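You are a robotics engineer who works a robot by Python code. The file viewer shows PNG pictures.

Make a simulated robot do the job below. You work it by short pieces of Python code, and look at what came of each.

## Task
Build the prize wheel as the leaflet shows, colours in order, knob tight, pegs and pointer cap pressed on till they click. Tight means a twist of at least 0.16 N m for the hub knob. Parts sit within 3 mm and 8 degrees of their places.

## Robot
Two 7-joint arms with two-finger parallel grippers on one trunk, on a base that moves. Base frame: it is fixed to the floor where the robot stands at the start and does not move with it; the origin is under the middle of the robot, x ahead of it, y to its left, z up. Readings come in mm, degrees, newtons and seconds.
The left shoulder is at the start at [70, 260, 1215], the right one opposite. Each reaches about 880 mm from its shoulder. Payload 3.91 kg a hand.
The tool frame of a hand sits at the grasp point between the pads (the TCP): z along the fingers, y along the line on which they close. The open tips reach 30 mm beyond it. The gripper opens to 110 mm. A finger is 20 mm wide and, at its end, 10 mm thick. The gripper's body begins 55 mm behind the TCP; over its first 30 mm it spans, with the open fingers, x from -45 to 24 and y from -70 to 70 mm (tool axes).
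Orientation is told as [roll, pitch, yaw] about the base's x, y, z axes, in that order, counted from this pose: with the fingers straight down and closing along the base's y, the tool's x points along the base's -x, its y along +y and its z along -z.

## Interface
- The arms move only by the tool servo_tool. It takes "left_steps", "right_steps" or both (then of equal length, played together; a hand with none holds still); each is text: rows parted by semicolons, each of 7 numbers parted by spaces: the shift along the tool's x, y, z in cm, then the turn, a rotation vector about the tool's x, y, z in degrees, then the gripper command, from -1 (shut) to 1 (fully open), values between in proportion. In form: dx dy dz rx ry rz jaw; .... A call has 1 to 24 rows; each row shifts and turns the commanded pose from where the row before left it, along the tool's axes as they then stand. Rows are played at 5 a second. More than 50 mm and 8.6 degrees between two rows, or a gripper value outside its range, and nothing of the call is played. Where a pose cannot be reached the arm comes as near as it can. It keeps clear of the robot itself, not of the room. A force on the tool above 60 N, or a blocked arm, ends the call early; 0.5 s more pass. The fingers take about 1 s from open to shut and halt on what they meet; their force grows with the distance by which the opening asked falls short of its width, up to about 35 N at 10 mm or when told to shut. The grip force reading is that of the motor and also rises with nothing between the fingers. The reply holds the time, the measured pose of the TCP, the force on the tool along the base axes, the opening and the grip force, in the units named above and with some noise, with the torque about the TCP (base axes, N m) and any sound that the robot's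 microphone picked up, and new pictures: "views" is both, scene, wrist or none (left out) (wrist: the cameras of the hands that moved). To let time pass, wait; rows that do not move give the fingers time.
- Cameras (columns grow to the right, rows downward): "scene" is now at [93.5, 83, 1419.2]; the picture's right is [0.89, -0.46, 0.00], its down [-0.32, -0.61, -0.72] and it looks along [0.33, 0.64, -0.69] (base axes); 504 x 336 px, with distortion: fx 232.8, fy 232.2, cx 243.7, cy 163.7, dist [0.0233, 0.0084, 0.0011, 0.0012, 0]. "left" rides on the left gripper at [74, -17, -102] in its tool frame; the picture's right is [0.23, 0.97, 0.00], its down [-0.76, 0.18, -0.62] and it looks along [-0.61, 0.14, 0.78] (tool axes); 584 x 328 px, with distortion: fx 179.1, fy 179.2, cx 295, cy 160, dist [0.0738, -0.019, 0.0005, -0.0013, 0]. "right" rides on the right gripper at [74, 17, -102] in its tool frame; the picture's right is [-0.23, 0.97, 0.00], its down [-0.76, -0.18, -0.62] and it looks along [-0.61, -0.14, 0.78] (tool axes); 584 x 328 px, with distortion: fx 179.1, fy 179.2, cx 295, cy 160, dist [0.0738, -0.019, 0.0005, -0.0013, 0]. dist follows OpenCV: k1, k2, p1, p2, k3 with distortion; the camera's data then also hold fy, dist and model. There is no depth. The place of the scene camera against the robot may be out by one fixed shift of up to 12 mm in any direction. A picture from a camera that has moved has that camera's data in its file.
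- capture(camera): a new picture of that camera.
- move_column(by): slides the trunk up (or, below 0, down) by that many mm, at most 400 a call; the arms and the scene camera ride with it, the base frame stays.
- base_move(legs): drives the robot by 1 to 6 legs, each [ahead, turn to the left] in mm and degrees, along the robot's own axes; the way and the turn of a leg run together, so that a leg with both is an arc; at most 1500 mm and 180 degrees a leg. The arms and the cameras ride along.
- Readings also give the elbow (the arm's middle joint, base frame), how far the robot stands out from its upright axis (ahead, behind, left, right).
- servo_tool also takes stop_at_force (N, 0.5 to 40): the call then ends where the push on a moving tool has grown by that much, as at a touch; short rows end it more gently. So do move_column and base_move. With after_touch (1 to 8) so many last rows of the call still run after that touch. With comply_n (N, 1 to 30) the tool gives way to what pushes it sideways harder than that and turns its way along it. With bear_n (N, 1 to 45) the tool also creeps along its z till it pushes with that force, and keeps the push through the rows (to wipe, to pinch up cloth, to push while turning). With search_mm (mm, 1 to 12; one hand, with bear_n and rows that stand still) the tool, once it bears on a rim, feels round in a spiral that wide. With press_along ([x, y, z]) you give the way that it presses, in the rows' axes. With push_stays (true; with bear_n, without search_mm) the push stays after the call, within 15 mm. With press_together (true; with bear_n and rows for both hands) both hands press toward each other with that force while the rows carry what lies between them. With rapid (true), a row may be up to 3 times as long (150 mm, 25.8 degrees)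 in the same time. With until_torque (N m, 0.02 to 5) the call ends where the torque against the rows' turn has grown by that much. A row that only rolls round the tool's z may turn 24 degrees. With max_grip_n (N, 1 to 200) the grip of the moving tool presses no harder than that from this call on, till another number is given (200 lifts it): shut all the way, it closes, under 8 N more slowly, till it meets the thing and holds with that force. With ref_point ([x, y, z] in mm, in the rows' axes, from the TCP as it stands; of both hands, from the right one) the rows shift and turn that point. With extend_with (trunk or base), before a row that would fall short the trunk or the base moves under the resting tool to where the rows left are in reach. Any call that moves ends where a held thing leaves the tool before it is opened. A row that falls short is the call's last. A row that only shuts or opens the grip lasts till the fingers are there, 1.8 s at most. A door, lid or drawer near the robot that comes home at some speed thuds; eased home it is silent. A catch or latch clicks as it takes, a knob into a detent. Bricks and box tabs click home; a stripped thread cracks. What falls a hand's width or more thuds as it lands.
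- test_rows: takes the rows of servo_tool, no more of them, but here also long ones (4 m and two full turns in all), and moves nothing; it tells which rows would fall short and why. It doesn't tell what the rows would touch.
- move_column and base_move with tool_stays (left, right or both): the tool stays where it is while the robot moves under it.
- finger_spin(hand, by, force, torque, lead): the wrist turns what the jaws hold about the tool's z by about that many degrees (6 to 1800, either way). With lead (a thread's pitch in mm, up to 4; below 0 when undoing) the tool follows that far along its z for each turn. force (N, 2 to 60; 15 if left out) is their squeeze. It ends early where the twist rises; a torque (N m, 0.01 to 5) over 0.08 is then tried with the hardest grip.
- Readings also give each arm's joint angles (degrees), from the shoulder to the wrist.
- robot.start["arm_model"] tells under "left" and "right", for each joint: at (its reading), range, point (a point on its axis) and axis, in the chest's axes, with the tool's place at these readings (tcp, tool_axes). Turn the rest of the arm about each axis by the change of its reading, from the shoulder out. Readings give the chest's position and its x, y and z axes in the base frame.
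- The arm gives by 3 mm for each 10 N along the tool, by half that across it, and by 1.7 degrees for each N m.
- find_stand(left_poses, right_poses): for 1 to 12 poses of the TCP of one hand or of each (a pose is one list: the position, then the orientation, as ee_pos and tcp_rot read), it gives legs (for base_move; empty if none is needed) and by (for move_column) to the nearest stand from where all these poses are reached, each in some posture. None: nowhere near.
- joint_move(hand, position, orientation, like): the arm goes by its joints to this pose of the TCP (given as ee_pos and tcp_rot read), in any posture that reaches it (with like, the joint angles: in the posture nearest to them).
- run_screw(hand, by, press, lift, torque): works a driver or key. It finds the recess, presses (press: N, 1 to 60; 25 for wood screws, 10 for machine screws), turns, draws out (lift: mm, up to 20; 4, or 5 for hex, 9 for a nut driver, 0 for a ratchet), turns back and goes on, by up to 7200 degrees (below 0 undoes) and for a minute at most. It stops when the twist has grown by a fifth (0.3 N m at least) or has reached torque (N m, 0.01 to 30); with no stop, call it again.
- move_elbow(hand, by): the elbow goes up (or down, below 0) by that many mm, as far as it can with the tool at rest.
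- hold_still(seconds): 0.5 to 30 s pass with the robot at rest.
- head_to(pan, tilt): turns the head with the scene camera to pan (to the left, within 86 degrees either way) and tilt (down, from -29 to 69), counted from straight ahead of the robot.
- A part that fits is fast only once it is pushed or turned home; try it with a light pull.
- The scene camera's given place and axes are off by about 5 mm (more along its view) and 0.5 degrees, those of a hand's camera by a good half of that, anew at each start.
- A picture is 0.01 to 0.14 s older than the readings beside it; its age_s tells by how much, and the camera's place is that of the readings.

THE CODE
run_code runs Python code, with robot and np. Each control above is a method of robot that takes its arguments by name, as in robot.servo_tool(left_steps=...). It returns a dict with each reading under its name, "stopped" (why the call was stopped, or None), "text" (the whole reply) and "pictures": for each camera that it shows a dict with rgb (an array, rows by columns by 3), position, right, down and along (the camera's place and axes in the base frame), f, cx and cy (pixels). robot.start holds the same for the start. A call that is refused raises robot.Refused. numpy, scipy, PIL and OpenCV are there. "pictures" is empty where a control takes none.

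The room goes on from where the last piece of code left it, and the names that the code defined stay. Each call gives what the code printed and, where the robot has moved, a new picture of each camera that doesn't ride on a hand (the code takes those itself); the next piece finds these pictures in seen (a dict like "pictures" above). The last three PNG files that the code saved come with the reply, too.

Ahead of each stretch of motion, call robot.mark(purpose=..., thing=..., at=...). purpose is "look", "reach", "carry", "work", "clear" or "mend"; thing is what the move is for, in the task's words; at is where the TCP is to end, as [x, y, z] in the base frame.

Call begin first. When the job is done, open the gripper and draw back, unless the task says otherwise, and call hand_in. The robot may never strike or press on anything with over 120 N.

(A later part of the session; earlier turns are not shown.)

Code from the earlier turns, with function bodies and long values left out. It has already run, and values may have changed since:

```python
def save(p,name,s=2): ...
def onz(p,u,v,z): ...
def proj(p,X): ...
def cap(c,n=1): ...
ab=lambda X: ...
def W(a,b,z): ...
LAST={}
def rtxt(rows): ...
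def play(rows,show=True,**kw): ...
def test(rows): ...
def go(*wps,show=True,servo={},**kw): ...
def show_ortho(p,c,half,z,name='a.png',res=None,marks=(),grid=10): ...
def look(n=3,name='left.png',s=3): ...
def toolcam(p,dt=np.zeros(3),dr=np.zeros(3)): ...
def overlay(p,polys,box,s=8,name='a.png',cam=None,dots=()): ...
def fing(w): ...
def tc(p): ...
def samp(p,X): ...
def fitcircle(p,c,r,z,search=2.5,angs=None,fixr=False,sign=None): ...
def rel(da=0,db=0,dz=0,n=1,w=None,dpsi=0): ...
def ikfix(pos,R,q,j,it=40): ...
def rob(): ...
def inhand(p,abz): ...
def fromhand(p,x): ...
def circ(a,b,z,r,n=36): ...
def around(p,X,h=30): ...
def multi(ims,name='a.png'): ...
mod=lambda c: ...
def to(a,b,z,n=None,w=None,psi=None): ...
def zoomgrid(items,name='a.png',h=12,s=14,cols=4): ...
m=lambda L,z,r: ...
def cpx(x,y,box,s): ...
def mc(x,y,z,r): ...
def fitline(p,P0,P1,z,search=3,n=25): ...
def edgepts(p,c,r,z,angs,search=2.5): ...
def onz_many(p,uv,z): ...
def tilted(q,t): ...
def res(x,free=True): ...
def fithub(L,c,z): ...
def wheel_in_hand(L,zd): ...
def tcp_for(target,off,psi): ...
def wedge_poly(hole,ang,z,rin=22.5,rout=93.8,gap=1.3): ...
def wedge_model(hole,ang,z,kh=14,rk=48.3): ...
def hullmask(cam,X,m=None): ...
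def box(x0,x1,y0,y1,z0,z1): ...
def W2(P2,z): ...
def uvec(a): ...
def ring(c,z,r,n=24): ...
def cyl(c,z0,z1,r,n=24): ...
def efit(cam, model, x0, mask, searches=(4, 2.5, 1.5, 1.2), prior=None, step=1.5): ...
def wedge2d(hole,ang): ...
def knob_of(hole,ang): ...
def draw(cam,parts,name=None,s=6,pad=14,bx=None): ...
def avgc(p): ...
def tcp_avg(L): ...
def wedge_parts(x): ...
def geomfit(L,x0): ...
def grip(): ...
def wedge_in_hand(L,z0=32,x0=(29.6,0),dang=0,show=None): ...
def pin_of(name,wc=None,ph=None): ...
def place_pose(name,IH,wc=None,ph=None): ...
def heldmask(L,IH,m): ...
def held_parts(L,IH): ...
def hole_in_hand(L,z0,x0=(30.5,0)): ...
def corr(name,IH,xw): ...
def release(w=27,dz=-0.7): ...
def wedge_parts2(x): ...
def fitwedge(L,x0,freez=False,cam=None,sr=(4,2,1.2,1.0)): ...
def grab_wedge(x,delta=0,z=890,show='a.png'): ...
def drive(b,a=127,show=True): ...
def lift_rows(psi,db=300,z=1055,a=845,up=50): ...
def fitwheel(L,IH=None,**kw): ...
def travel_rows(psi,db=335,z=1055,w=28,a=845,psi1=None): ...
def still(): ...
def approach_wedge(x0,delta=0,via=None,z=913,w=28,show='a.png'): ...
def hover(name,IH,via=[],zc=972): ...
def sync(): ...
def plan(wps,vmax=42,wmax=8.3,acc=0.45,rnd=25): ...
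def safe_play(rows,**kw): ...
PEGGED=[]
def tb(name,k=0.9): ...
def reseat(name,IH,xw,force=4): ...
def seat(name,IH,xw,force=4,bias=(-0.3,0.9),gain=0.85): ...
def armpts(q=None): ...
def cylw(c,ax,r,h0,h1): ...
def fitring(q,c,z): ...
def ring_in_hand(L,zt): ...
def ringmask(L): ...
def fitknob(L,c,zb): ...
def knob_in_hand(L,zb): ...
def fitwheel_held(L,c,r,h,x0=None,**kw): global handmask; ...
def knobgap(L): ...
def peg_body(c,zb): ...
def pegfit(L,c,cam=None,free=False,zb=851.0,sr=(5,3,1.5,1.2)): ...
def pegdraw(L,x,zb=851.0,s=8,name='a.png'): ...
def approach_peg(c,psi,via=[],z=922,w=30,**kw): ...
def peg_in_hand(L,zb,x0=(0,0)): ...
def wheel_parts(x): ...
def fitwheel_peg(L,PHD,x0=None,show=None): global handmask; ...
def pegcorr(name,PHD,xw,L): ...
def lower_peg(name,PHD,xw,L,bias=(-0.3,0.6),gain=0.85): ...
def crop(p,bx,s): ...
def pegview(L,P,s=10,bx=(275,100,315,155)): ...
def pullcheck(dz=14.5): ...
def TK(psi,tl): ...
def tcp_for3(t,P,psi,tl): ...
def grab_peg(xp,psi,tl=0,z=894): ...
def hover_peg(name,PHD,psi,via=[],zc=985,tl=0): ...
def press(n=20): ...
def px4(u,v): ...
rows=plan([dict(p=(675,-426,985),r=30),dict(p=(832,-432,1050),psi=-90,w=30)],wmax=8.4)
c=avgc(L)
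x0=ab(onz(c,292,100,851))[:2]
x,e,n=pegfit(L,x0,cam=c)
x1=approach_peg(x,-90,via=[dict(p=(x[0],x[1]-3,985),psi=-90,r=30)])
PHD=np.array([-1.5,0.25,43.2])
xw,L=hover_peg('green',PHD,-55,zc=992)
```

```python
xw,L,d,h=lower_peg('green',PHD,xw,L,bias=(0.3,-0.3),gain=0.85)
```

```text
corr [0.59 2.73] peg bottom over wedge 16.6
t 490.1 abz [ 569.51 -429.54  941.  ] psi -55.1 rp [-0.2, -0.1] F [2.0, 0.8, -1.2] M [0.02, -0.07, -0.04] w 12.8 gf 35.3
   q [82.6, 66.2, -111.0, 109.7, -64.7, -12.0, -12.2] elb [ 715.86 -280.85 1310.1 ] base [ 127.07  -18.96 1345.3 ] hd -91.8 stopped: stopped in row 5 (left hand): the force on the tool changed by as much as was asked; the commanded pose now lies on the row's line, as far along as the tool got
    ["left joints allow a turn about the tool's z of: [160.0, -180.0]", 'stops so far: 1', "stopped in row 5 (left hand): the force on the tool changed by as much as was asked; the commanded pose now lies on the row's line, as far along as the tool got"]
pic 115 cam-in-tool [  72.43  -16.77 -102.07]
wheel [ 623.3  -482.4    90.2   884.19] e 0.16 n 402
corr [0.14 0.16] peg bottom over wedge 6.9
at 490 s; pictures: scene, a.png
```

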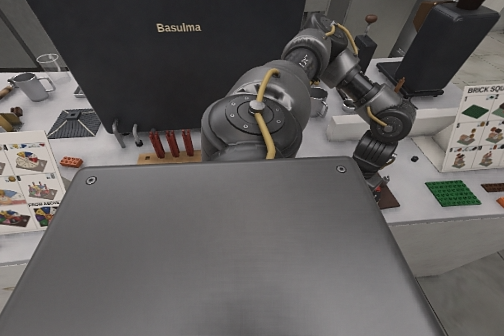

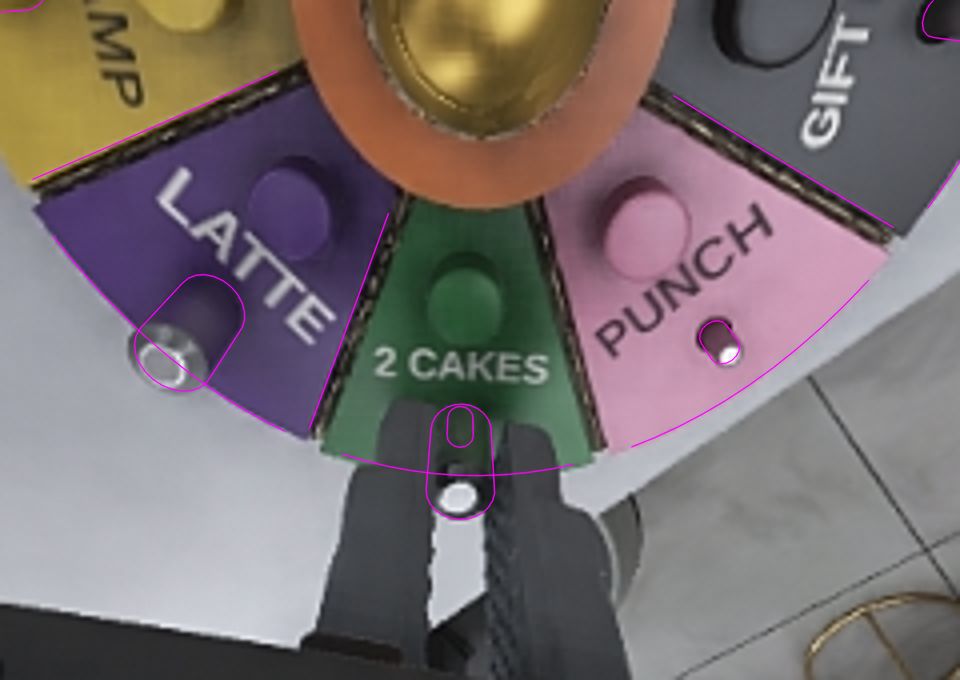

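```python
robot.mark(purpose='work',thing='peg (press till it clicks)',at=list(map(float,W(569.5,-429.5,933))))
r=press()
if 'snap' in r['text']:
    r=pullcheck(13.0); L=look(name=None); x2=fitwheel_peg(L,PHD,x0=xw,show='a.png')
```

```text
t 491.6 abz [ 567.39 -431.89  931.4 ] psi -55.1 rp [-0.1, 0.5] F [3.1, 2.5, 19.3] M [0.08, -0.08, 0.0] w 12.8 gf 34.8
   q [81.0, 65.7, -111.0, 108.4, -63.1, -12.8, -13.0] elb [ 713.85 -281.76 1304.3 ] base [ 124.96  -16.02 1344.4 ] hd -91.8 stopped: None
    ["left joints allow a turn about the tool's z of: [160.0, -180.0]", 'heard: snap', 'stops so far: 1']
t 493.1 abz [ 569.18 -430.19  937.7 ] psi -55.2 rp [-0.1, -0.1] F [1.2, -0.6, -1.6] M [0.0, 0.01, 0.02] w 12.8 gf 34.7
   q [81.7, 66.1, -110.5, 109.1, -64.4, -12.1, -12.7] elb [ 713.71 -278.05 1310.1 ] base [ 126.43  -18.63 1345.2 ] hd -91.8 stopped: None
    ["left joints allow a turn about the tool's z of: [160.0, -180.0]", 'stops so far: 1']
mean F [0.5, -0.15, -1.81]
pic 116 cam-in-tool [  73.34  -17.14 -103.4 ]
wheel [ 622.31 -482.88   89.42  884.82] e 0.19 n 411
at 493 s; pictures: scene, a.png
```

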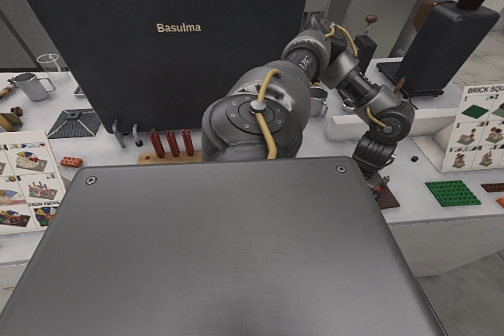

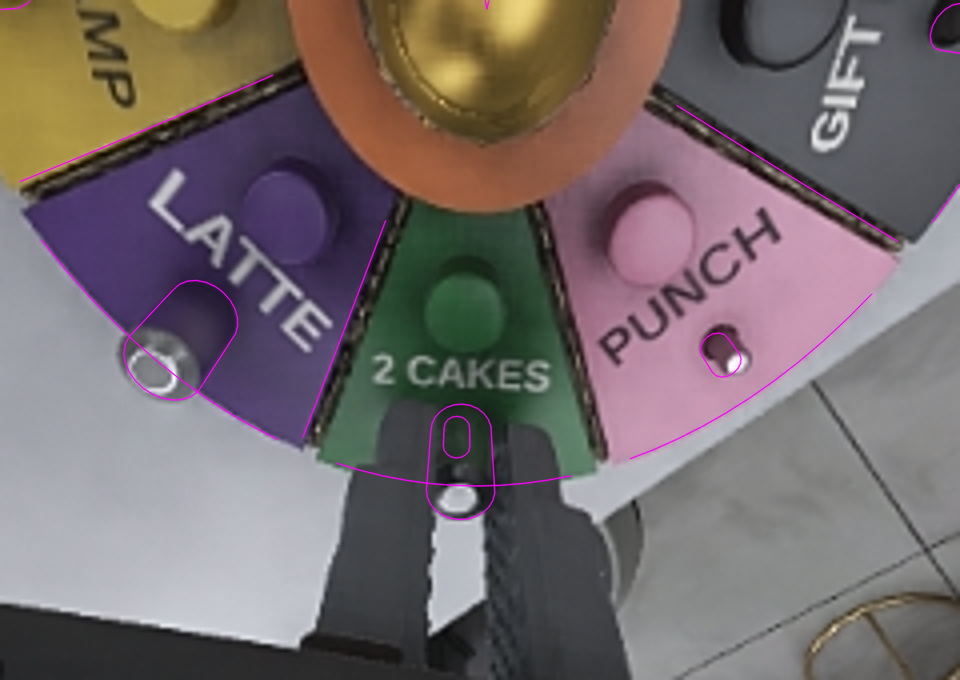

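```python
robot.mark(purpose='clear',thing='peg',at=list(map(float,W(569,-430,980))))
release(w=26,dz=-2.0); PEGGED.append('green'); PH=90.1; WC=np.array([622.6,-482.2])
assert LAST['left_grip_width']>17, LAST['left_grip_width']
robot.mark(purpose='reach',thing='peg',at=list(map(float,W(539,618,894))))
rows=plan([dict(p=(568,-430,975),r=20),dict(p=(505,-425,995),psi=-90,w=30)],wmax=8.4)
print(len(rows)); safe_play(rows); print(rob())
S=cap('scene',4); save(S,'a.png',2)
```

```text
7
t 495.9 abz [ 503.06 -425.89  994.5 ] psi -89.7 rp [-0.1, -0.1] F [-0.6, -0.4, -0.5] M [-0.02, 0.04, -0.02] w 29.6 gf 0.1
   q [90.3, 60.5, -109.8, 121.5, -73.2, -9.9, -28.7] elb [ 696.51 -312.3  1334.2 ] base [ 127.13  -17.44 1342.9 ] hd -91.8 stopped: None
    ["left joints allow a turn about the tool's z of: [140.0, -200.0]", 'stops so far: 1']
(np.float64(127.13218277701829), np.float64(-17.435828123459277), np.float64(-91.57653019607054))
at 496 s; pictures: scene, a.png
```

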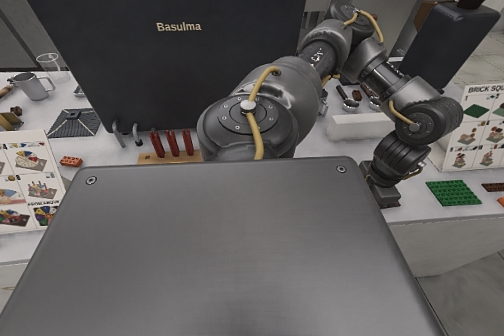

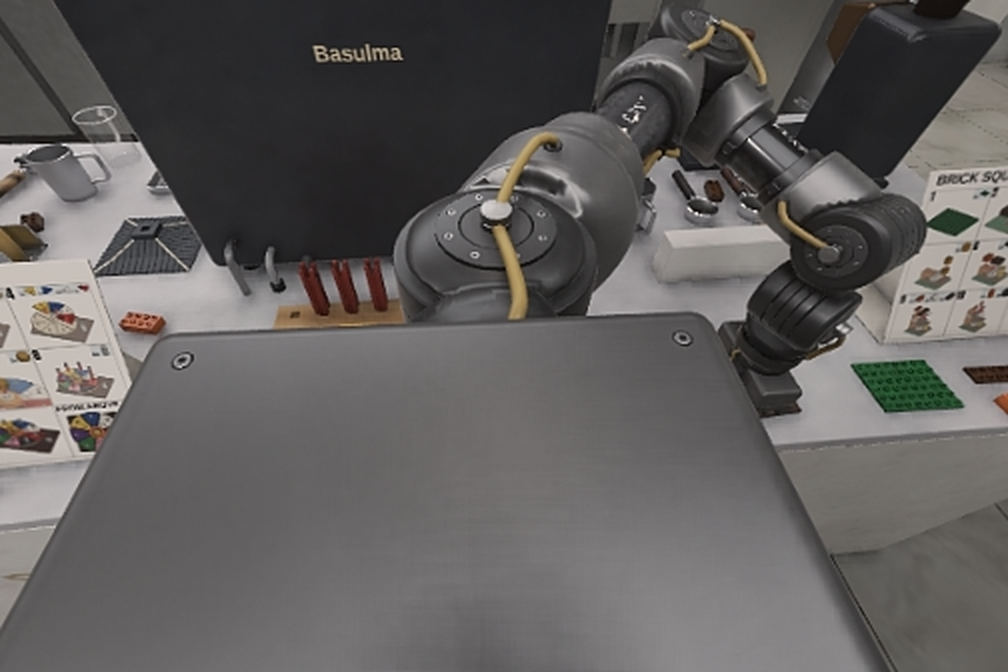

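```python
drive(965,a=133); sync(); L=look(name='left.png',s=2); print(rob())
```

```text
drive -982 2.47 -> a about 133
t 501.1 abz [529.39 542.44 994.1 ] psi -88.2 rp [-0.1, -0.2] F [-0.6, -0.1, 0.1] M [0.0, -0.02, 0.0] w 29.6 gf 0.0
   q [90.4, 60.5, -109.8, 121.4, -73.3, -9.8, -28.7] elb [ 718.34  659.35 1333.9 ] base [ 141.03  941.6  1342.4 ] hd -90.1 stopped: None
    ['stops so far: 1']
sync [-1.5  -0.24  0.23]
pic 117 cam-in-tool [  73.66  -16.7  -102.88]
(np.float64(141.0293915460904), np.float64(941.5964797725932), np.float64(-90.06699702625546))
at 501 s; pictures: scene, left.png
```

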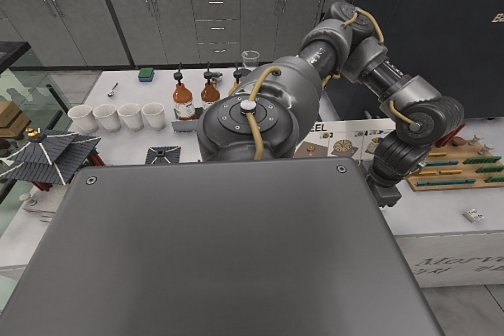

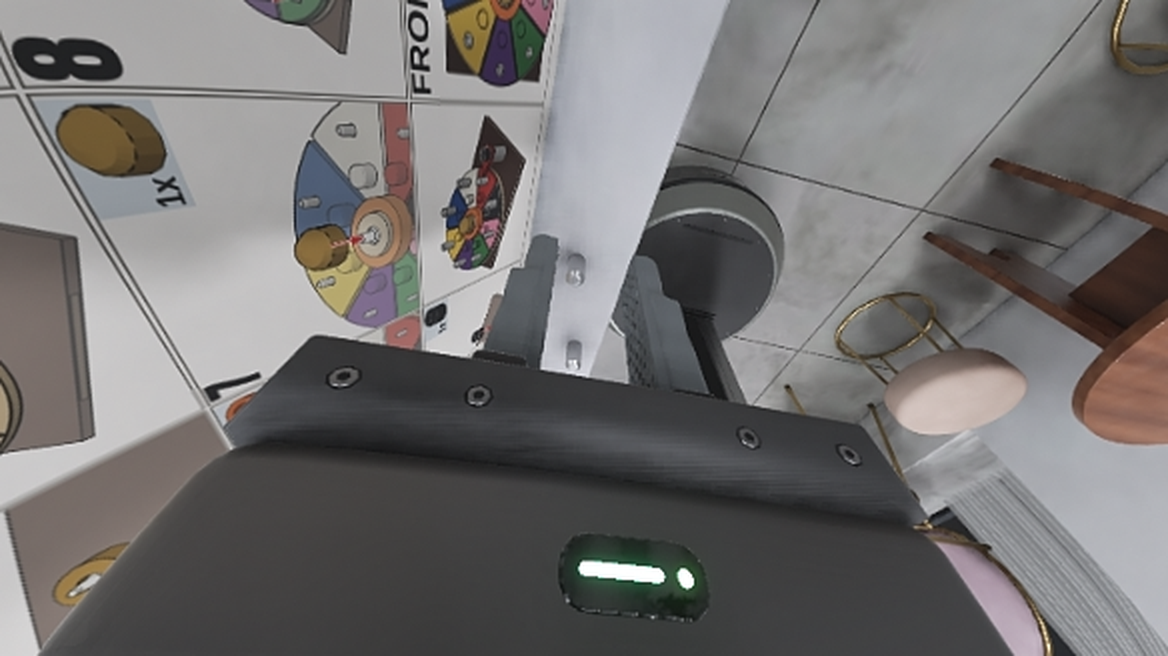

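```python
c=avgc(L)
x7=pegfit(L,ab(onz(c,287.5,131,851))[:2],cam=c); x8=pegfit(L,ab(onz(c,286.5,174,851))[:2],cam=c); print(x7,x8)
for uv in [(279,25),(272,85),(264,120)]: print('leaflet bottom',ab(onz(c,*uv,851)), ab(onz(c,*uv,855)))
for uv in [(362,10),(335,85),(297,180)]: print('edge',ab(onz(c,*uv,851)))
crop(L,(220,60,360,200),7).save('a.png')
rows=plan([dict(p=(x7[0][0]-6,x7[0][1]-10,965),r=20),dict(p=(x7[0][0],x7[0][1],922),psi=-90),dict(p=(x7[0][0],x7[0][1],894))],acc=0.4)
print(robot.test_rows(left_steps=rtxt(rows))['text'])
```

```text
(array([523.75, 603.83]), 0.1, 35) (array([504.94, 691.66]), 0.1, 35)
leaflet bottom [562.41 481.74 851.  ] [562.18 481.49 855.  ]
leaflet bottom [559.3  544.24 851.  ] [559.12 542.98 855.  ]
leaflet bottom [562.19 596.64 851.  ] [561.96 594.54 855.  ]
edge [481.36 448.3  851.  ]
edge [478.98 522.92 851.  ]
edge [480.77 706.36 851.  ]
every row is in reach
at 501 s; pictures: scene, a.png
```

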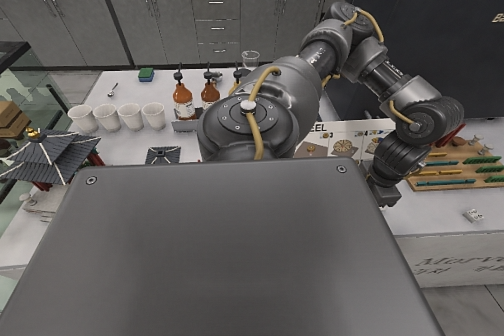

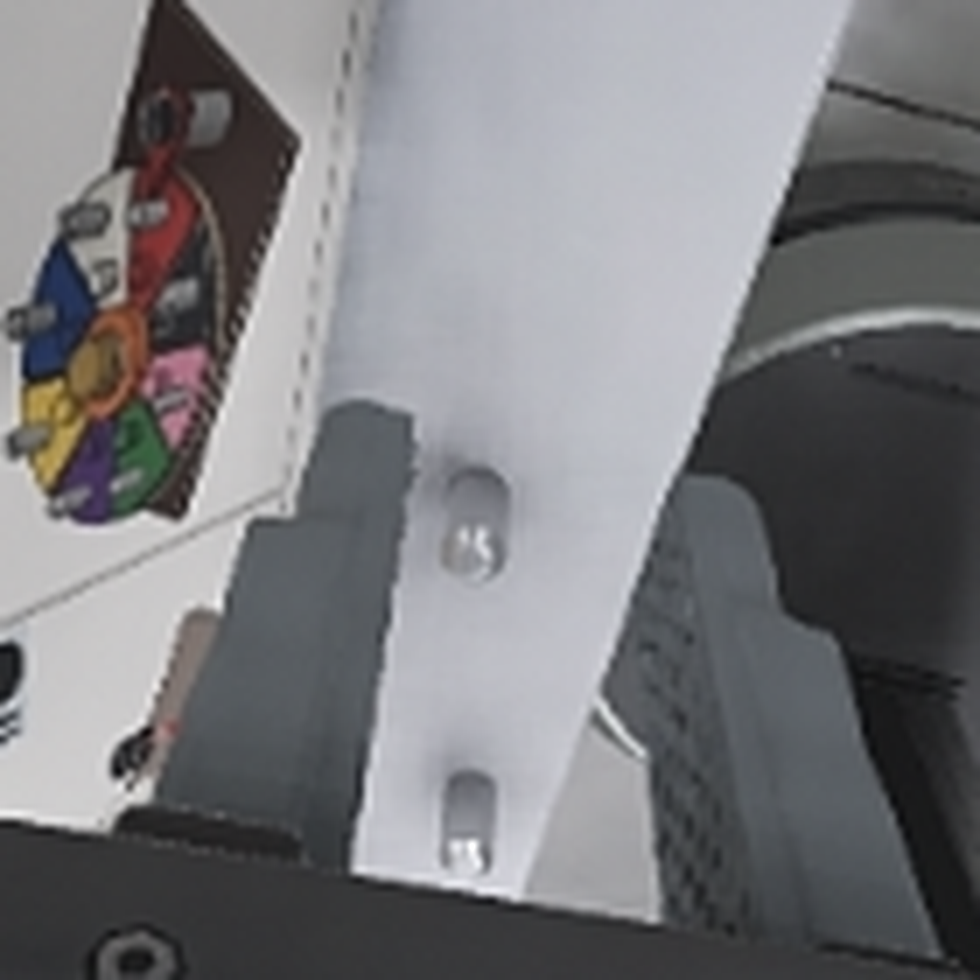

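```python
x=x7[0]; P8=x8[0]
x1=approach_peg(x,-90,via=[dict(p=(x[0]-2,x[1]-8,965),psi=-90,r=25)],w=28)
assert np.linalg.norm(x-x1)<6
PHD=grab_peg(x1,-90)
```

```text
t 502.6 abz [525.24 604.61 923.2 ] psi -90.1 rp [-0.4, -0.2] F [0.3, -0.7, 0.2] M [0.0, -0.01, 0.03] w 28.5 gf 0.0
   q [77.9, 62.5, -112.6, 124.8, -65.1, -23.0, -31.6] elb [ 722.    679.32 1290.6 ] base [ 141.47  943.45 1342.  ] hd -90.1 stopped: None
    ["left joints allow a turn about the tool's z of: [140.0, -200.0]", 'stops so far: 1']
pic 118 cam-in-tool [  73.55  -15.89 -103.75]
peg [524.7  603.78] 0.08 38
t 504.7 abz [524.03 603.7  895.6 ] psi -89.7 rp [0.4, 0.1] F [-0.4, -0.7, -0.7] M [0.01, -0.01, -0.03] w 12.3 gf 35.4
   q [74.0, 61.5, -113.8, 120.7, -59.3, -25.1, -35.7] elb [ 718.84  679.84 1271.6 ] base [ 141.57  943.28 1342.  ] hd -90.1 stopped: None
    ["left joints allow a turn about the tool's z of: [130.0, -210.0]", 'stops so far: 1']
pic 119 cam-in-tool [  73.54  -17.59 -100.4 ]
from the counter fit [-0.15 -0.97 43.79]
at 505 s; pictures: scene, a.png, b.png
```

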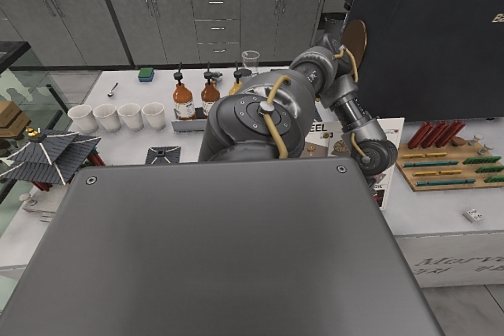

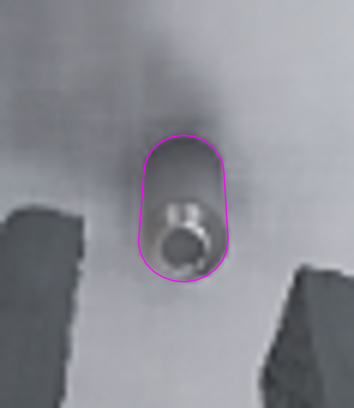

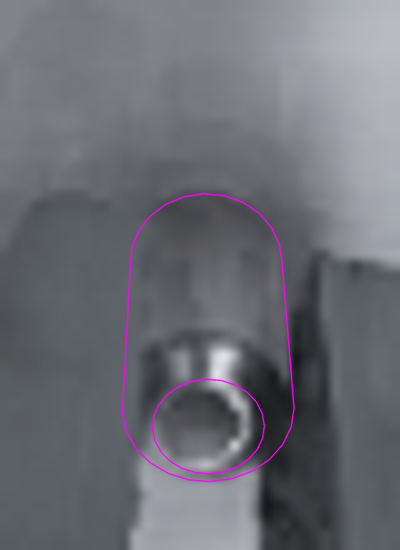

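```python
PHD=np.array([-0.25,0.25,43.8])
robot.mark(purpose='carry',thing='peg',at=list(map(float,W(*pin_of('pink')[0],935))))
safe_play(plan([dict(p=(523,600,945),r=25),dict(p=(530,540,992),psi=-70)]))
drive(-45,a=131); sync()
xw,L=hover_peg('pink',PHD,-10,zc=985)
```

```text
t 506.2 abz [527.29 541.48 990.5 ] psi -70.1 rp [-0.2, 0.2] F [-0.2, 0.8, -0.3] M [0.02, -0.01, 0.01] w 12.3 gf 34.7
   q [88.3, 60.4, -108.2, 120.7, -73.5, -10.9, -11.1] elb [ 715.72  661.55 1329.3 ] base [ 140.85  942.53 1343.6 ] hd -90.1 stopped: None
    ["left joints allow a turn about the tool's z of: [160.0, -180.0]", 'stops so far: 1']
drive 988 -0.92 -> a about 132
t 511.2 abz [ 516.53 -465.48  990.5 ] psi -70.8 rp [-0.2, 0.1] F [0.6, 0.3, -0.1] M [0.01, 0.03, -0.02] w 12.3 gf 35.0
   q [88.3, 60.4, -108.3, 120.7, -73.4, -10.8, -11.2] elb [ 701.71 -348.62 1328.2 ] base [ 133.48  -62.52 1344.4 ] hd -90.7 stopped: None
    ['stops so far: 1']
sync [-0.65 -1.24  0.21]
t 514.7 abz [ 546.45 -482.94  949.  ] psi -10.0 rp [0.1, 0.0] F [-0.2, -0.2, 0.2] M [0.03, 0.03, -0.01] w 12.3 gf 35.5
   q [81.4, 61.6, -106.6, 110.4, -68.4, -12.1, 37.7] elb [ 708.83 -338.65 1304.9 ] base [ 134.1   -58.73 1343.4 ] hd -90.7 stopped: None
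    ["left joints allow a turn about the tool's z of: [210.0, -130.0]", 'stops so far: 1']
pic 120 cam-in-tool [  73.66  -17.75 -102.63]
wheel [ 622.42 -483.1    89.86  883.22] e 0.14 n 420
corr [-0.73  0.31] peg bottom over wedge 15.3
at 515 s; pictures: scene, a.png, b.png
```

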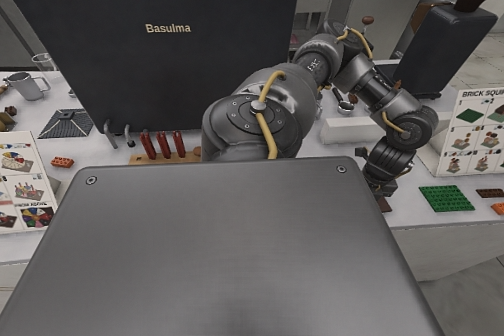

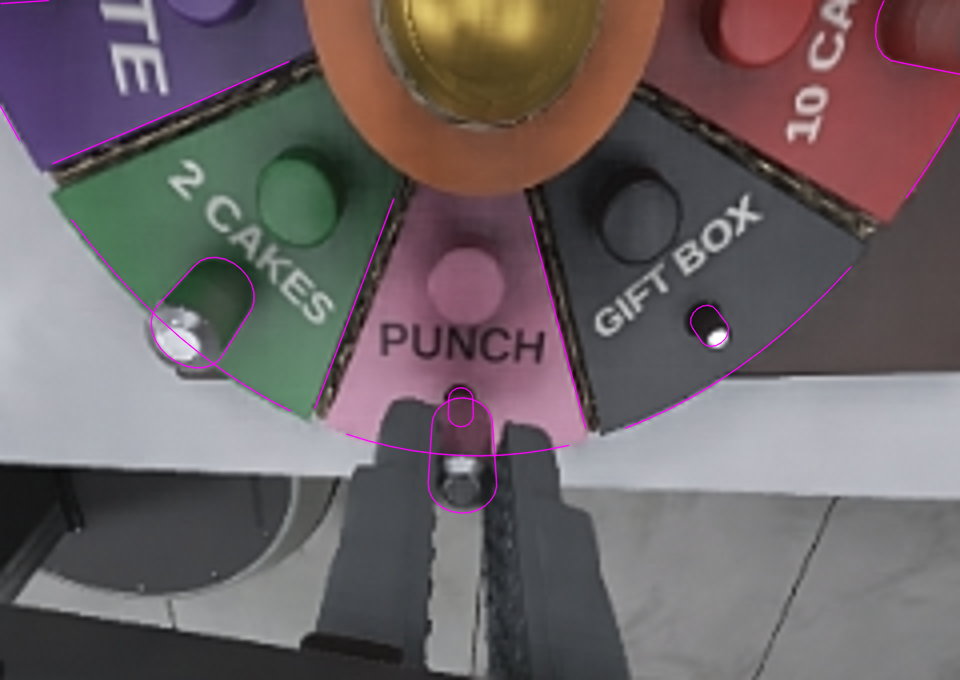

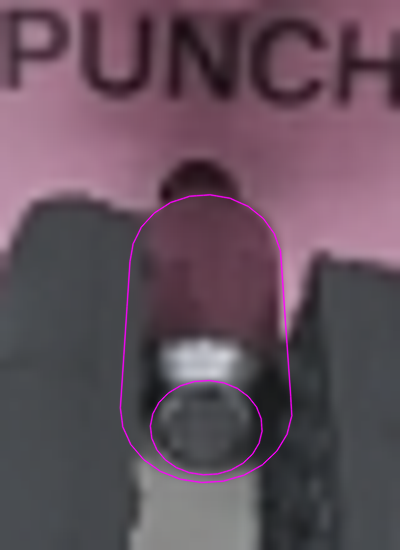

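```python
xw,L,d,h=lower_peg('pink',PHD,xw,L,bias=(0.4,-0.4),gain=0.85)
```

```text
corr [-0.73  0.31] peg bottom over wedge 15.3
t 516.3 abz [ 546.   -481.13  938.9 ] psi -10.0 rp [0.1, 0.0] F [0.6, 0.8, -1.2] M [-0.01, 0.0, 0.01] w 12.3 gf 34.5
   q [80.1, 61.2, -106.7, 109.6, -67.3, -12.8, 37.1] elb [ 710.52 -342.05 1298.6 ] base [ 134.1   -58.73 1343.3 ] hd -90.7 stopped: stopped in row 5 (left hand): the force on the tool changed by as much as was asked; the commanded pose now lies on the row's line, as far along as the tool got
    ["left joints allow a turn about the tool's z of: [210.0, -130.0]", 'stops so far: 1', "stopped in row 5 (left hand): the force on the tool changed by as much as was asked; the commanded pose now lies on the row's line, as far along as the tool got"]
pic 121 cam-in-tool [  74.36  -16.9  -104.13]
wheel [ 623.01 -482.24   89.41  882.73] e 0.18 n 450
corr [ 0.31 -0.04] peg bottom over wedge 5.7
at 516 s; pictures: scene, a.png
```

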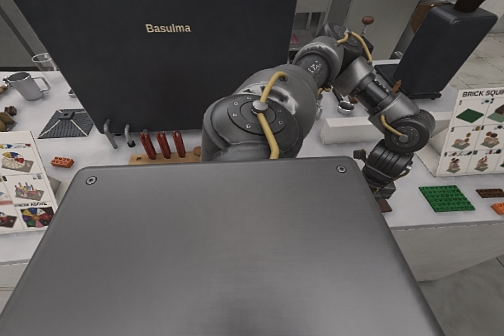

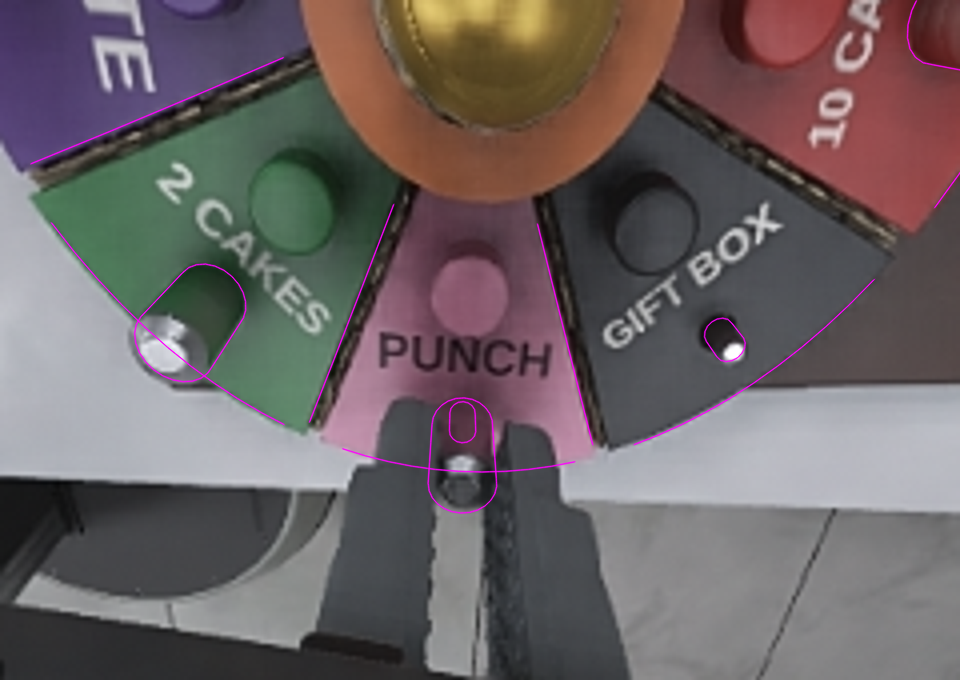

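```python
robot.mark(purpose='work',thing='peg (press till it clicks)',at=list(map(float,W(546,-481.1,933))))
r=press()
if 'snap' in r['text']:
    r=pullcheck(13.0); L=look(name=None); x2=fitwheel_peg(L,PHD,x0=xw,show='a.png')
```

```text
t 517.8 abz [ 546.14 -481.97  933.2 ] psi -10.1 rp [0.3, 0.3] F [1.7, 2.5, 16.4] M [0.16, -0.02, 0.02] w 12.3 gf 35.3
   q [78.9, 60.6, -106.7, 108.4, -66.4, -13.6, 36.5] elb [ 705.52 -342.35 1292.8 ] base [ 132.87  -57.36 1344.1 ] hd -90.7 stopped: None
    ["left joints allow a turn about the tool's z of: [210.0, -140.0]", 'heard: snap', 'stops so far: 1']
t 519.2 abz [ 546.67 -483.74  937.3 ] psi -10.1 rp [0.0, -0.3] F [-0.4, -1.2, -2.8] M [-0.08, 0.03, 0.02] w 12.3 gf 35.3
   q [79.4, 61.0, -106.2, 108.9, -67.0, -12.9, 36.6] elb [ 708.05 -340.92 1297.3 ] base [ 133.93  -59.86 1344.8 ] hd -90.7 stopped: None
    ["left joints allow a turn about the tool's z of: [210.0, -130.0]", 'stops so far: 1']
mean F [-0.47, -0.79, -2.23]
pic 122 cam-in-tool [  71.78  -17.76 -102.98]
wheel [ 623.12 -483.31   89.74  884.63] e 0.17 n 423
at 519 s; pictures: scene, a.png
```

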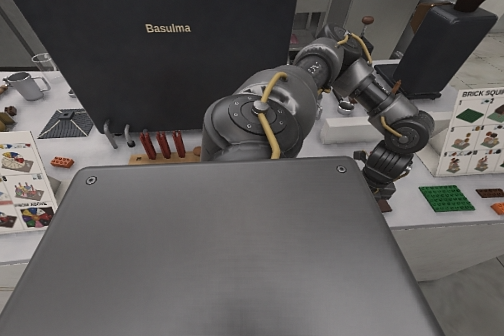

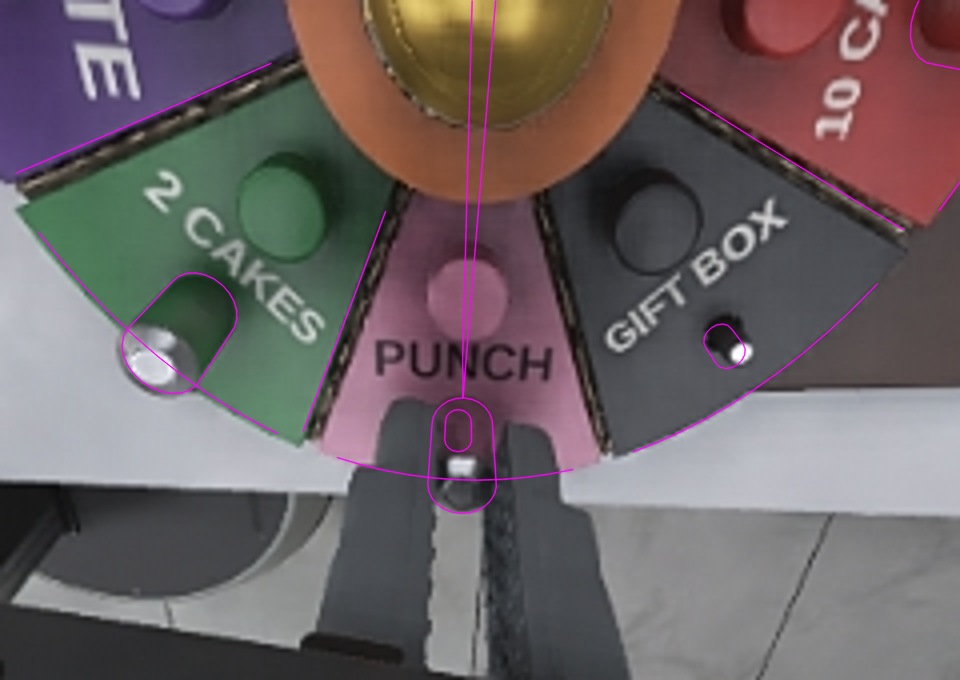

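```python
robot.mark(purpose='clear',thing='peg',at=list(map(float,W(546,-483,980))))
release(w=26,dz=-2.5); PEGGED.append('pink'); PH=90.5; WC=np.array([622.8,-482.6])
assert LAST['left_grip_width']>17, LAST['left_grip_width']
robot.mark(purpose='reach',thing='peg',at=list(map(float,W(P8[0],P8[1],894))))
rows=plan([dict(p=(545,-483,975),r=20),dict(p=(497,-462,990),psi=-60,w=28)],wmax=8.4)
print(len(rows)); safe_play(rows)
drive(1045,a=128); sync(); L=look(name='left.png',s=2); print(rob())
print(pegfit(L,P8,cam=avgc(L)))
```

```text
9
t 522.2 abz [ 496.   -464.08  990.7 ] psi -60.1 rp [0.0, 0.1] F [0.3, -0.1, -0.1] M [0.0, -0.03, 0.04] w 27.6 gf 0.0
   q [89.7, 57.7, -110.3, 122.3, -72.5, -11.1, 3.6] elb [ 692.71 -362.19 1330.7 ] base [ 133.71  -59.87 1344.6 ] hd -90.7 stopped: None
    ["left joints allow a turn about the tool's z of: [170.0, -170.0]", 'stops so far: 1']
drive -1105 1.76 -> a about 131
t 528.0 abz [509.1  637.52 991.1 ] psi -58.7 rp [0.1, 0.1] F [-0.2, 0.1, 0.2] M [0.06, 0.02, -0.03] w 27.6 gf 0.1
   q [89.7, 57.7, -110.3, 122.4, -72.5, -11.1, 3.7] elb [ 702.13  742.5  1333.2 ] base [ 136.11 1031.8  1342.6 ] hd -89.2 stopped: None
    ['stops so far: 1']
sync [-1.24 -1.27 -0.7 ]
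pic 123 cam-in-tool [  73.75  -16.63 -102.57]
(np.float64(136.11473994807162), np.float64(1031.8009486179342), np.float64(-89.3051149750206))
Traceback (most recent call last):
  File "code48", line 44, in efit
    s=least_squares(fn,x,loss='cauchy',f_scale=0.4); x=s.x
  File "code48", line 42, in fn
    r_=((pts(x_,TT)-e)*nn).sum(1)*wt
         ~~~^^^^^^^
  File "code48", line 33, in pts
    X=np.vstack([p_[1] for p_ in model(x)]); return proj(cam,X[I0]*(1-t[:,None])+X[I1]*t[:,None])
                                                    ~~~~^^^^^^^^^^^^^^^^^^^^^^^^^^^^^^^^^^^^^^^^^
  File "code2", line 16, in proj
    return uv.reshape(-1,2)
           ^^^^^^^^^^
AttributeError: 'NoneType' object has no attribute 'reshape'
at 528 s; pictures: scene, left.png
```

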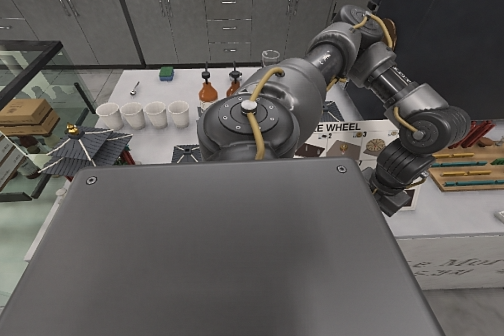

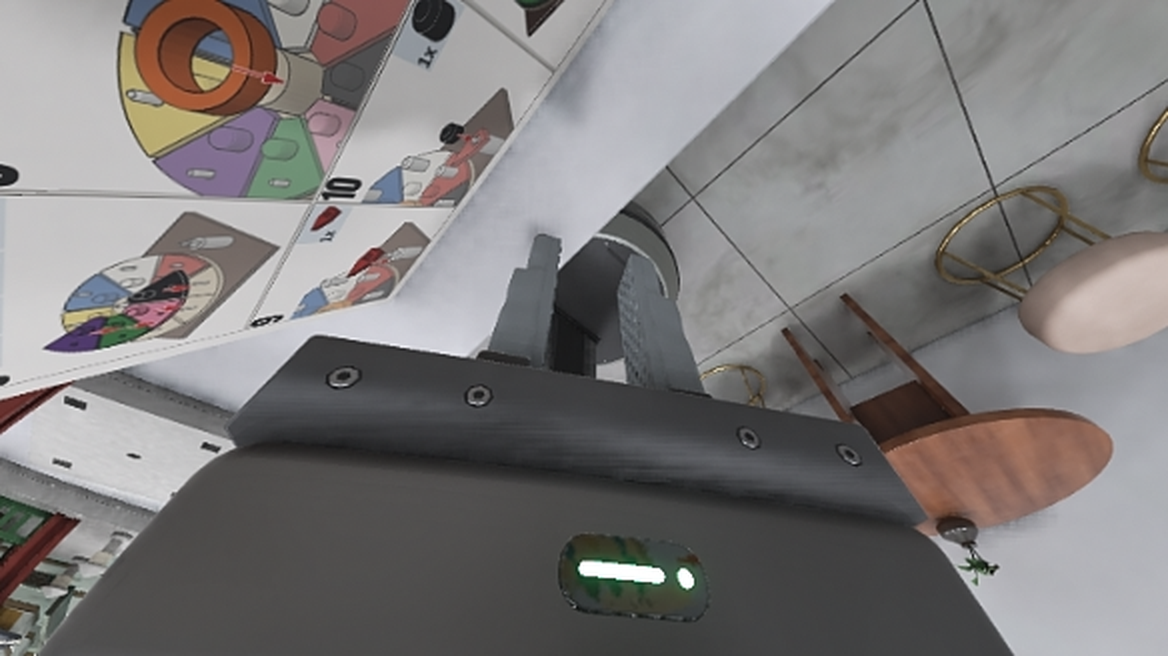

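```python
print(proj(avgc(L),W(P8[0],P8[1],865)))
x1=approach_peg(P8,-60,via=[dict(p=(P8[0],P8[1]-8,965),psi=-60,r=25)],w=28)
assert np.linalg.norm(P8-x1)<6
PHD=grab_peg(x1,-60)
```

```text
[[269.44 124.65]]
t 529.4 abz [504.78 690.42 921.3 ] psi -60.0 rp [-0.1, 0.0] F [0.6, -0.8, -0.1] M [0.02, -0.01, 0.02] w 27.6 gf 0.0
   q [77.9, 59.0, -112.7, 124.5, -65.2, -23.5, 0.9] elb [ 710.32  757.1  1285.7 ] base [ 134.96 1032.42 1343.3 ] hd -89.2 stopped: None
    ["left joints allow a turn about the tool's z of: [170.0, -170.0]", 'stops so far: 1']
pic 124 cam-in-tool [  72.88  -17.12 -105.47]
peg [503.89 690.71] 0.1 40
t 531.6 abz [505.95 693.03 895.4 ] psi -60.0 rp [-0.1, -0.1] F [-0.2, 0.8, -0.2] M [-0.01, 0.01, -0.02] w 12.5 gf 34.8
   q [73.5, 57.9, -112.9, 120.9, -61.4, -25.8, -2.6] elb [ 700.9   757.31 1267.9 ] base [ 135.03 1032.11 1343.3 ] hd -89.2 stopped: None
    ["left joints allow a turn about the tool's z of: [170.0, -170.0]", 'stops so far: 1']
pic 125 cam-in-tool [  72.39  -15.42 -102.3 ]
from the counter fit [ 1.05  3.02 44.54]
at 532 s; pictures: scene, a.png, b.png
```

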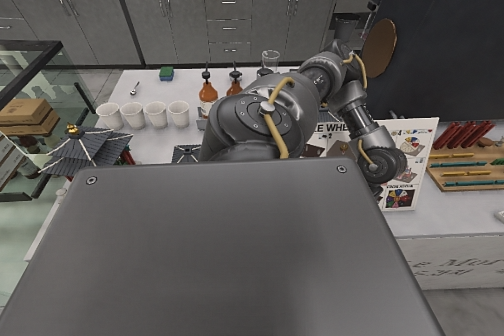

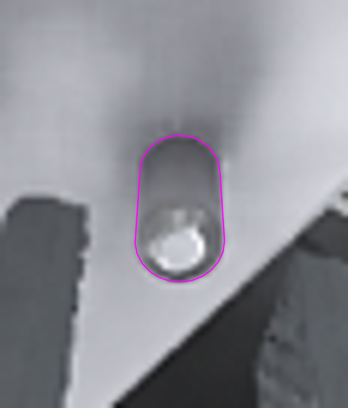

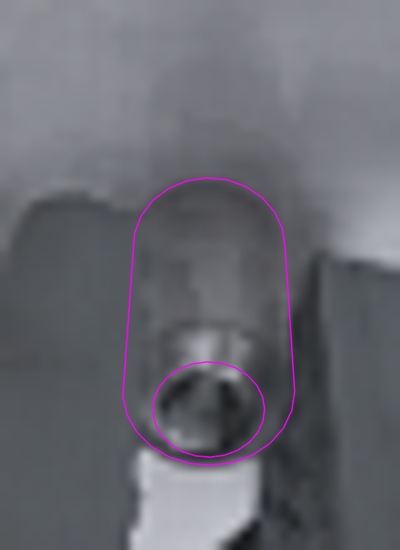

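```python
PHD=np.array([0.7,0.25,44.5])
robot.mark(purpose='carry',thing='peg',at=list(map(float,W(*pin_of('black')[0],935))))
rows=plan([dict(p=(505,690,945),r=25),dict(p=(520,675,988),psi=-50)])
safe_play(rows)
```

```text
t 532.9 abz [519.36 674.53 988.4 ] psi -50.1 rp [0.3, 0.1] F [0.5, 0.6, 0.6] M [0.03, 0.02, -0.03] w 12.5 gf 34.7
   q [87.8, 62.7, -109.7, 128.8, -73.2, -14.4, 13.4] elb [ 722.75  772.72 1327.4 ] base [ 134.98 1032.19 1343.6 ] hd -89.2 stopped: None
    ["left joints allow a turn about the tool's z of: [180.0, -160.0]", 'stops so far: 1']
at 533 s; pictures: scene
```

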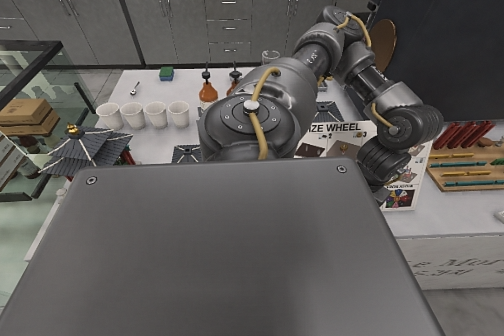

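```python
drive(-198,a=131); sync()
xw,L=hover_peg('black',PHD,25,zc=985)
```

```text
drive 1230 -1.68 -> a about 132
t 539.0 abz [ 537.82 -544.62  988.3 ] psi -50.0 rp [0.3, 0.1] F [-0.4, 0.2, 0.0] M [0.05, 0.04, 0.02] w 12.5 gf 34.7
   q [87.8, 62.7, -109.8, 128.7, -73.1, -14.4, 13.3] elb [ 738.15 -447.93 1327.9 ] base [ 153.74 -187.7  1344.  ] hd -89.0 stopped: None
    ['stops so far: 1']
sync [-0.82  0.35  0.06]
t 541.7 abz [ 568.34 -535.23  949.2 ] psi 25.0 rp [0.2, -0.1] F [0.3, 0.8, 0.3] M [0.01, 0.02, 0.0] w 12.5 gf 35.2
   q [80.1, 66.6, -108.8, 122.5, -67.8, -18.2, 77.2] elb [ 751.34 -420.41 1307.6 ] base [ 152.8  -187.66 1345.9 ] hd -89.0 stopped: None
    ["left joints allow a turn about the tool's z of: [250.0, -90.0]", 'stops so far: 1']
pic 126 cam-in-tool [  73.65  -16.45 -103.79]
wheel [ 622.74 -480.44   90.58  883.99] e 0.12 n 440
corr [-0.24 -0.1 ] peg bottom over wedge 14.0
at 542 s; pictures: scene, a.png, b.png
```

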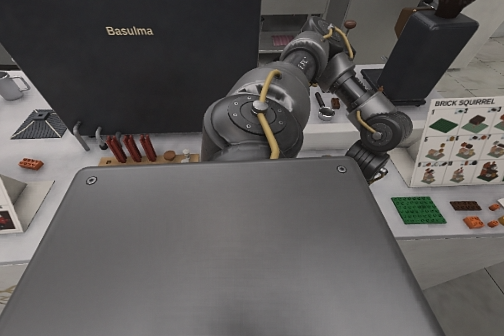

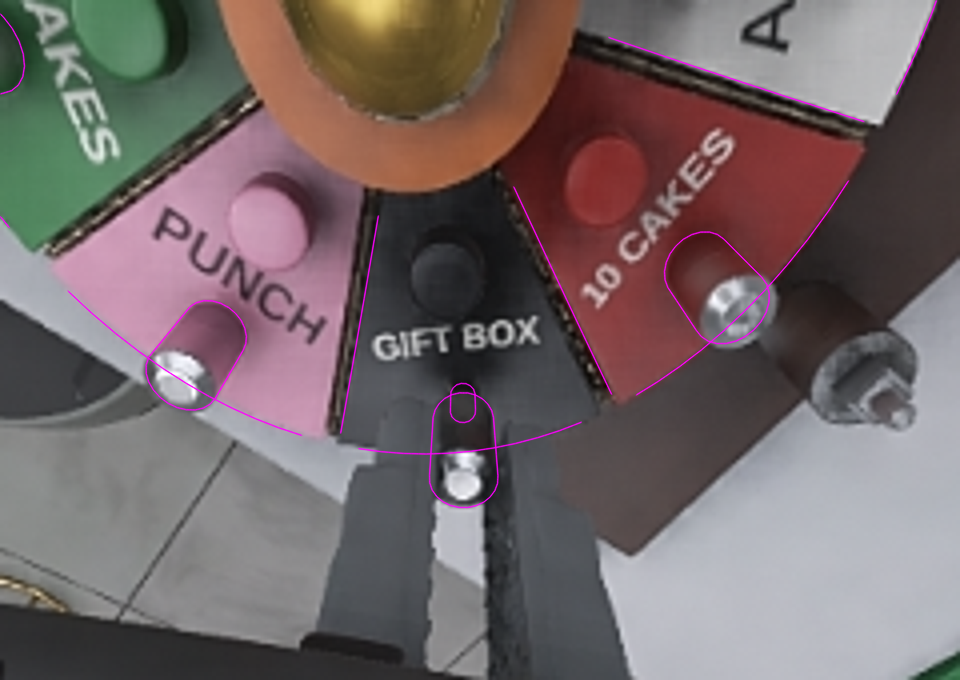

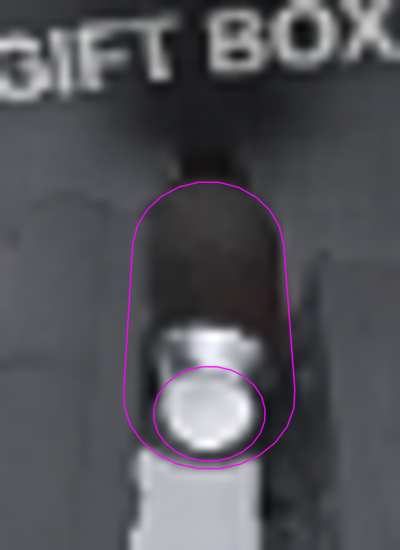

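```python
xw,L,d,h=lower_peg('black',PHD,xw,L,bias=(0.2,-0.3),gain=0.85)
```

```text
corr [-0.24 -0.1 ] peg bottom over wedge 14.0
t 543.4 abz [ 568.26 -536.31  939.9 ] psi 25.0 rp [0.1, -0.1] F [0.3, 0.4, -1.1] M [0.02, 0.03, 0.02] w 12.5 gf 34.8
   q [78.7, 66.1, -108.8, 121.4, -66.7, -18.9, 76.3] elb [ 746.5  -423.02 1300.7 ] base [ 152.6  -187.31 1345.8 ] hd -89.0 stopped: stopped in row 6 (left hand): the force on the tool changed by as much as was asked; the commanded pose now lies on the row's line, as far along as the tool got
    ["left joints allow a turn about the tool's z of: [250.0, -90.0]", 'stops so far: 1', "stopped in row 6 (left hand): the force on the tool changed by as much as was asked; the commanded pose now lies on the row's line, as far along as the tool got"]
pic 127 cam-in-tool [  72.51  -17.05 -102.76]
wheel [ 623.63 -481.36   89.88  883.37] e 0.14 n 508
corr [0.11 0.65] peg bottom over wedge 5.3
at 543 s; pictures: scene, a.png
```

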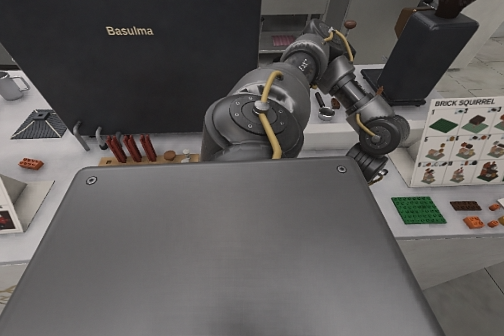

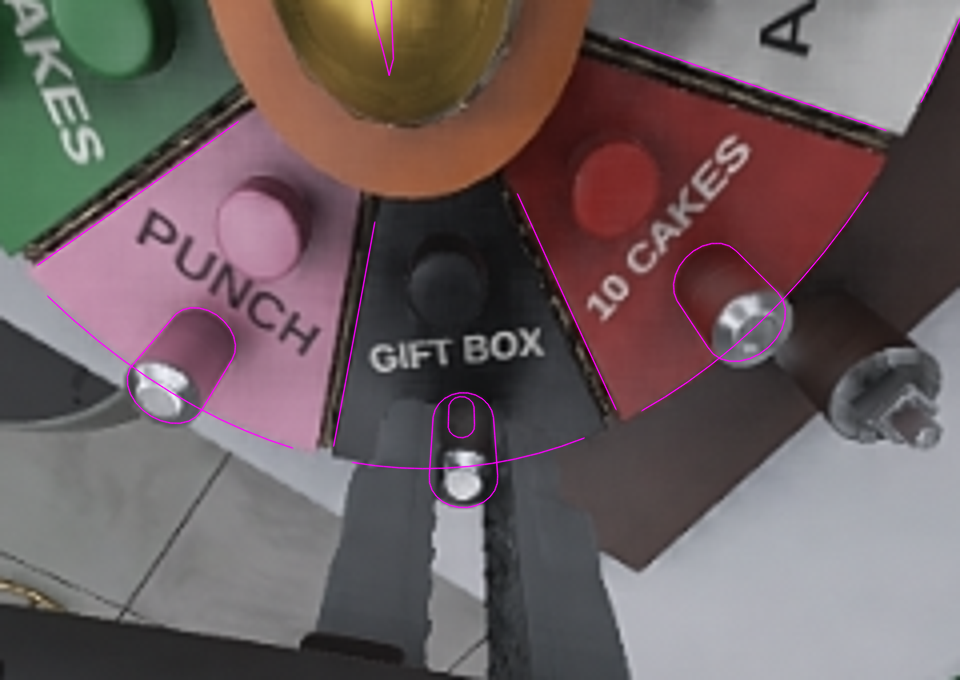

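```python
robot.mark(purpose='work',thing='peg (press till it clicks)',at=list(map(float,W(568.3,-536.3,933))))
r=press()
if 'snap' in r['text']:
    r=pullcheck(13.0); L=look(name=None); x2=fitwheel_peg(L,PHD,x0=xw,show='a.png')
```

```text
t 544.8 abz [ 567.39 -537.83  932.3 ] psi 24.9 rp [0.5, 0.1] F [-0.8, 3.0, 17.8] M [0.14, 0.07, 0.0] w 12.5 gf 35.5
   q [77.4, 65.7, -108.9, 120.1, -65.5, -19.6, 75.2] elb [ 747.45 -424.09 1296.9 ] base [ 150.46 -185.53 1345.9 ] hd -89.0 stopped: None
    ["left joints allow a turn about the tool's z of: [240.0, -90.0]", 'heard: snap', 'stops so far: 1']
t 546.2 abz [ 568.9  -538.47  937.3 ] psi 25.0 rp [0.2, -0.1] F [-1.0, 2.2, -2.4] M [0.02, -0.01, -0.01] w 12.5 gf 35.1
   q [78.1, 66.0, -108.3, 120.9, -66.6, -19.0, 75.9] elb [ 749.75 -422.68 1299.6 ] base [ 153.65 -186.72 1346.6 ] hd -89.0 stopped: None
    ["left joints allow a turn about the tool's z of: [250.0, -90.0]", 'stops so far: 1']
mean F [-0.32, 1.35, -1.68]
pic 128 cam-in-tool [  74.1   -17.09 -104.39]
wheel [ 623.64 -482.35   90.86  884.41] e 0.18 n 503
at 546 s; pictures: scene, a.png
```

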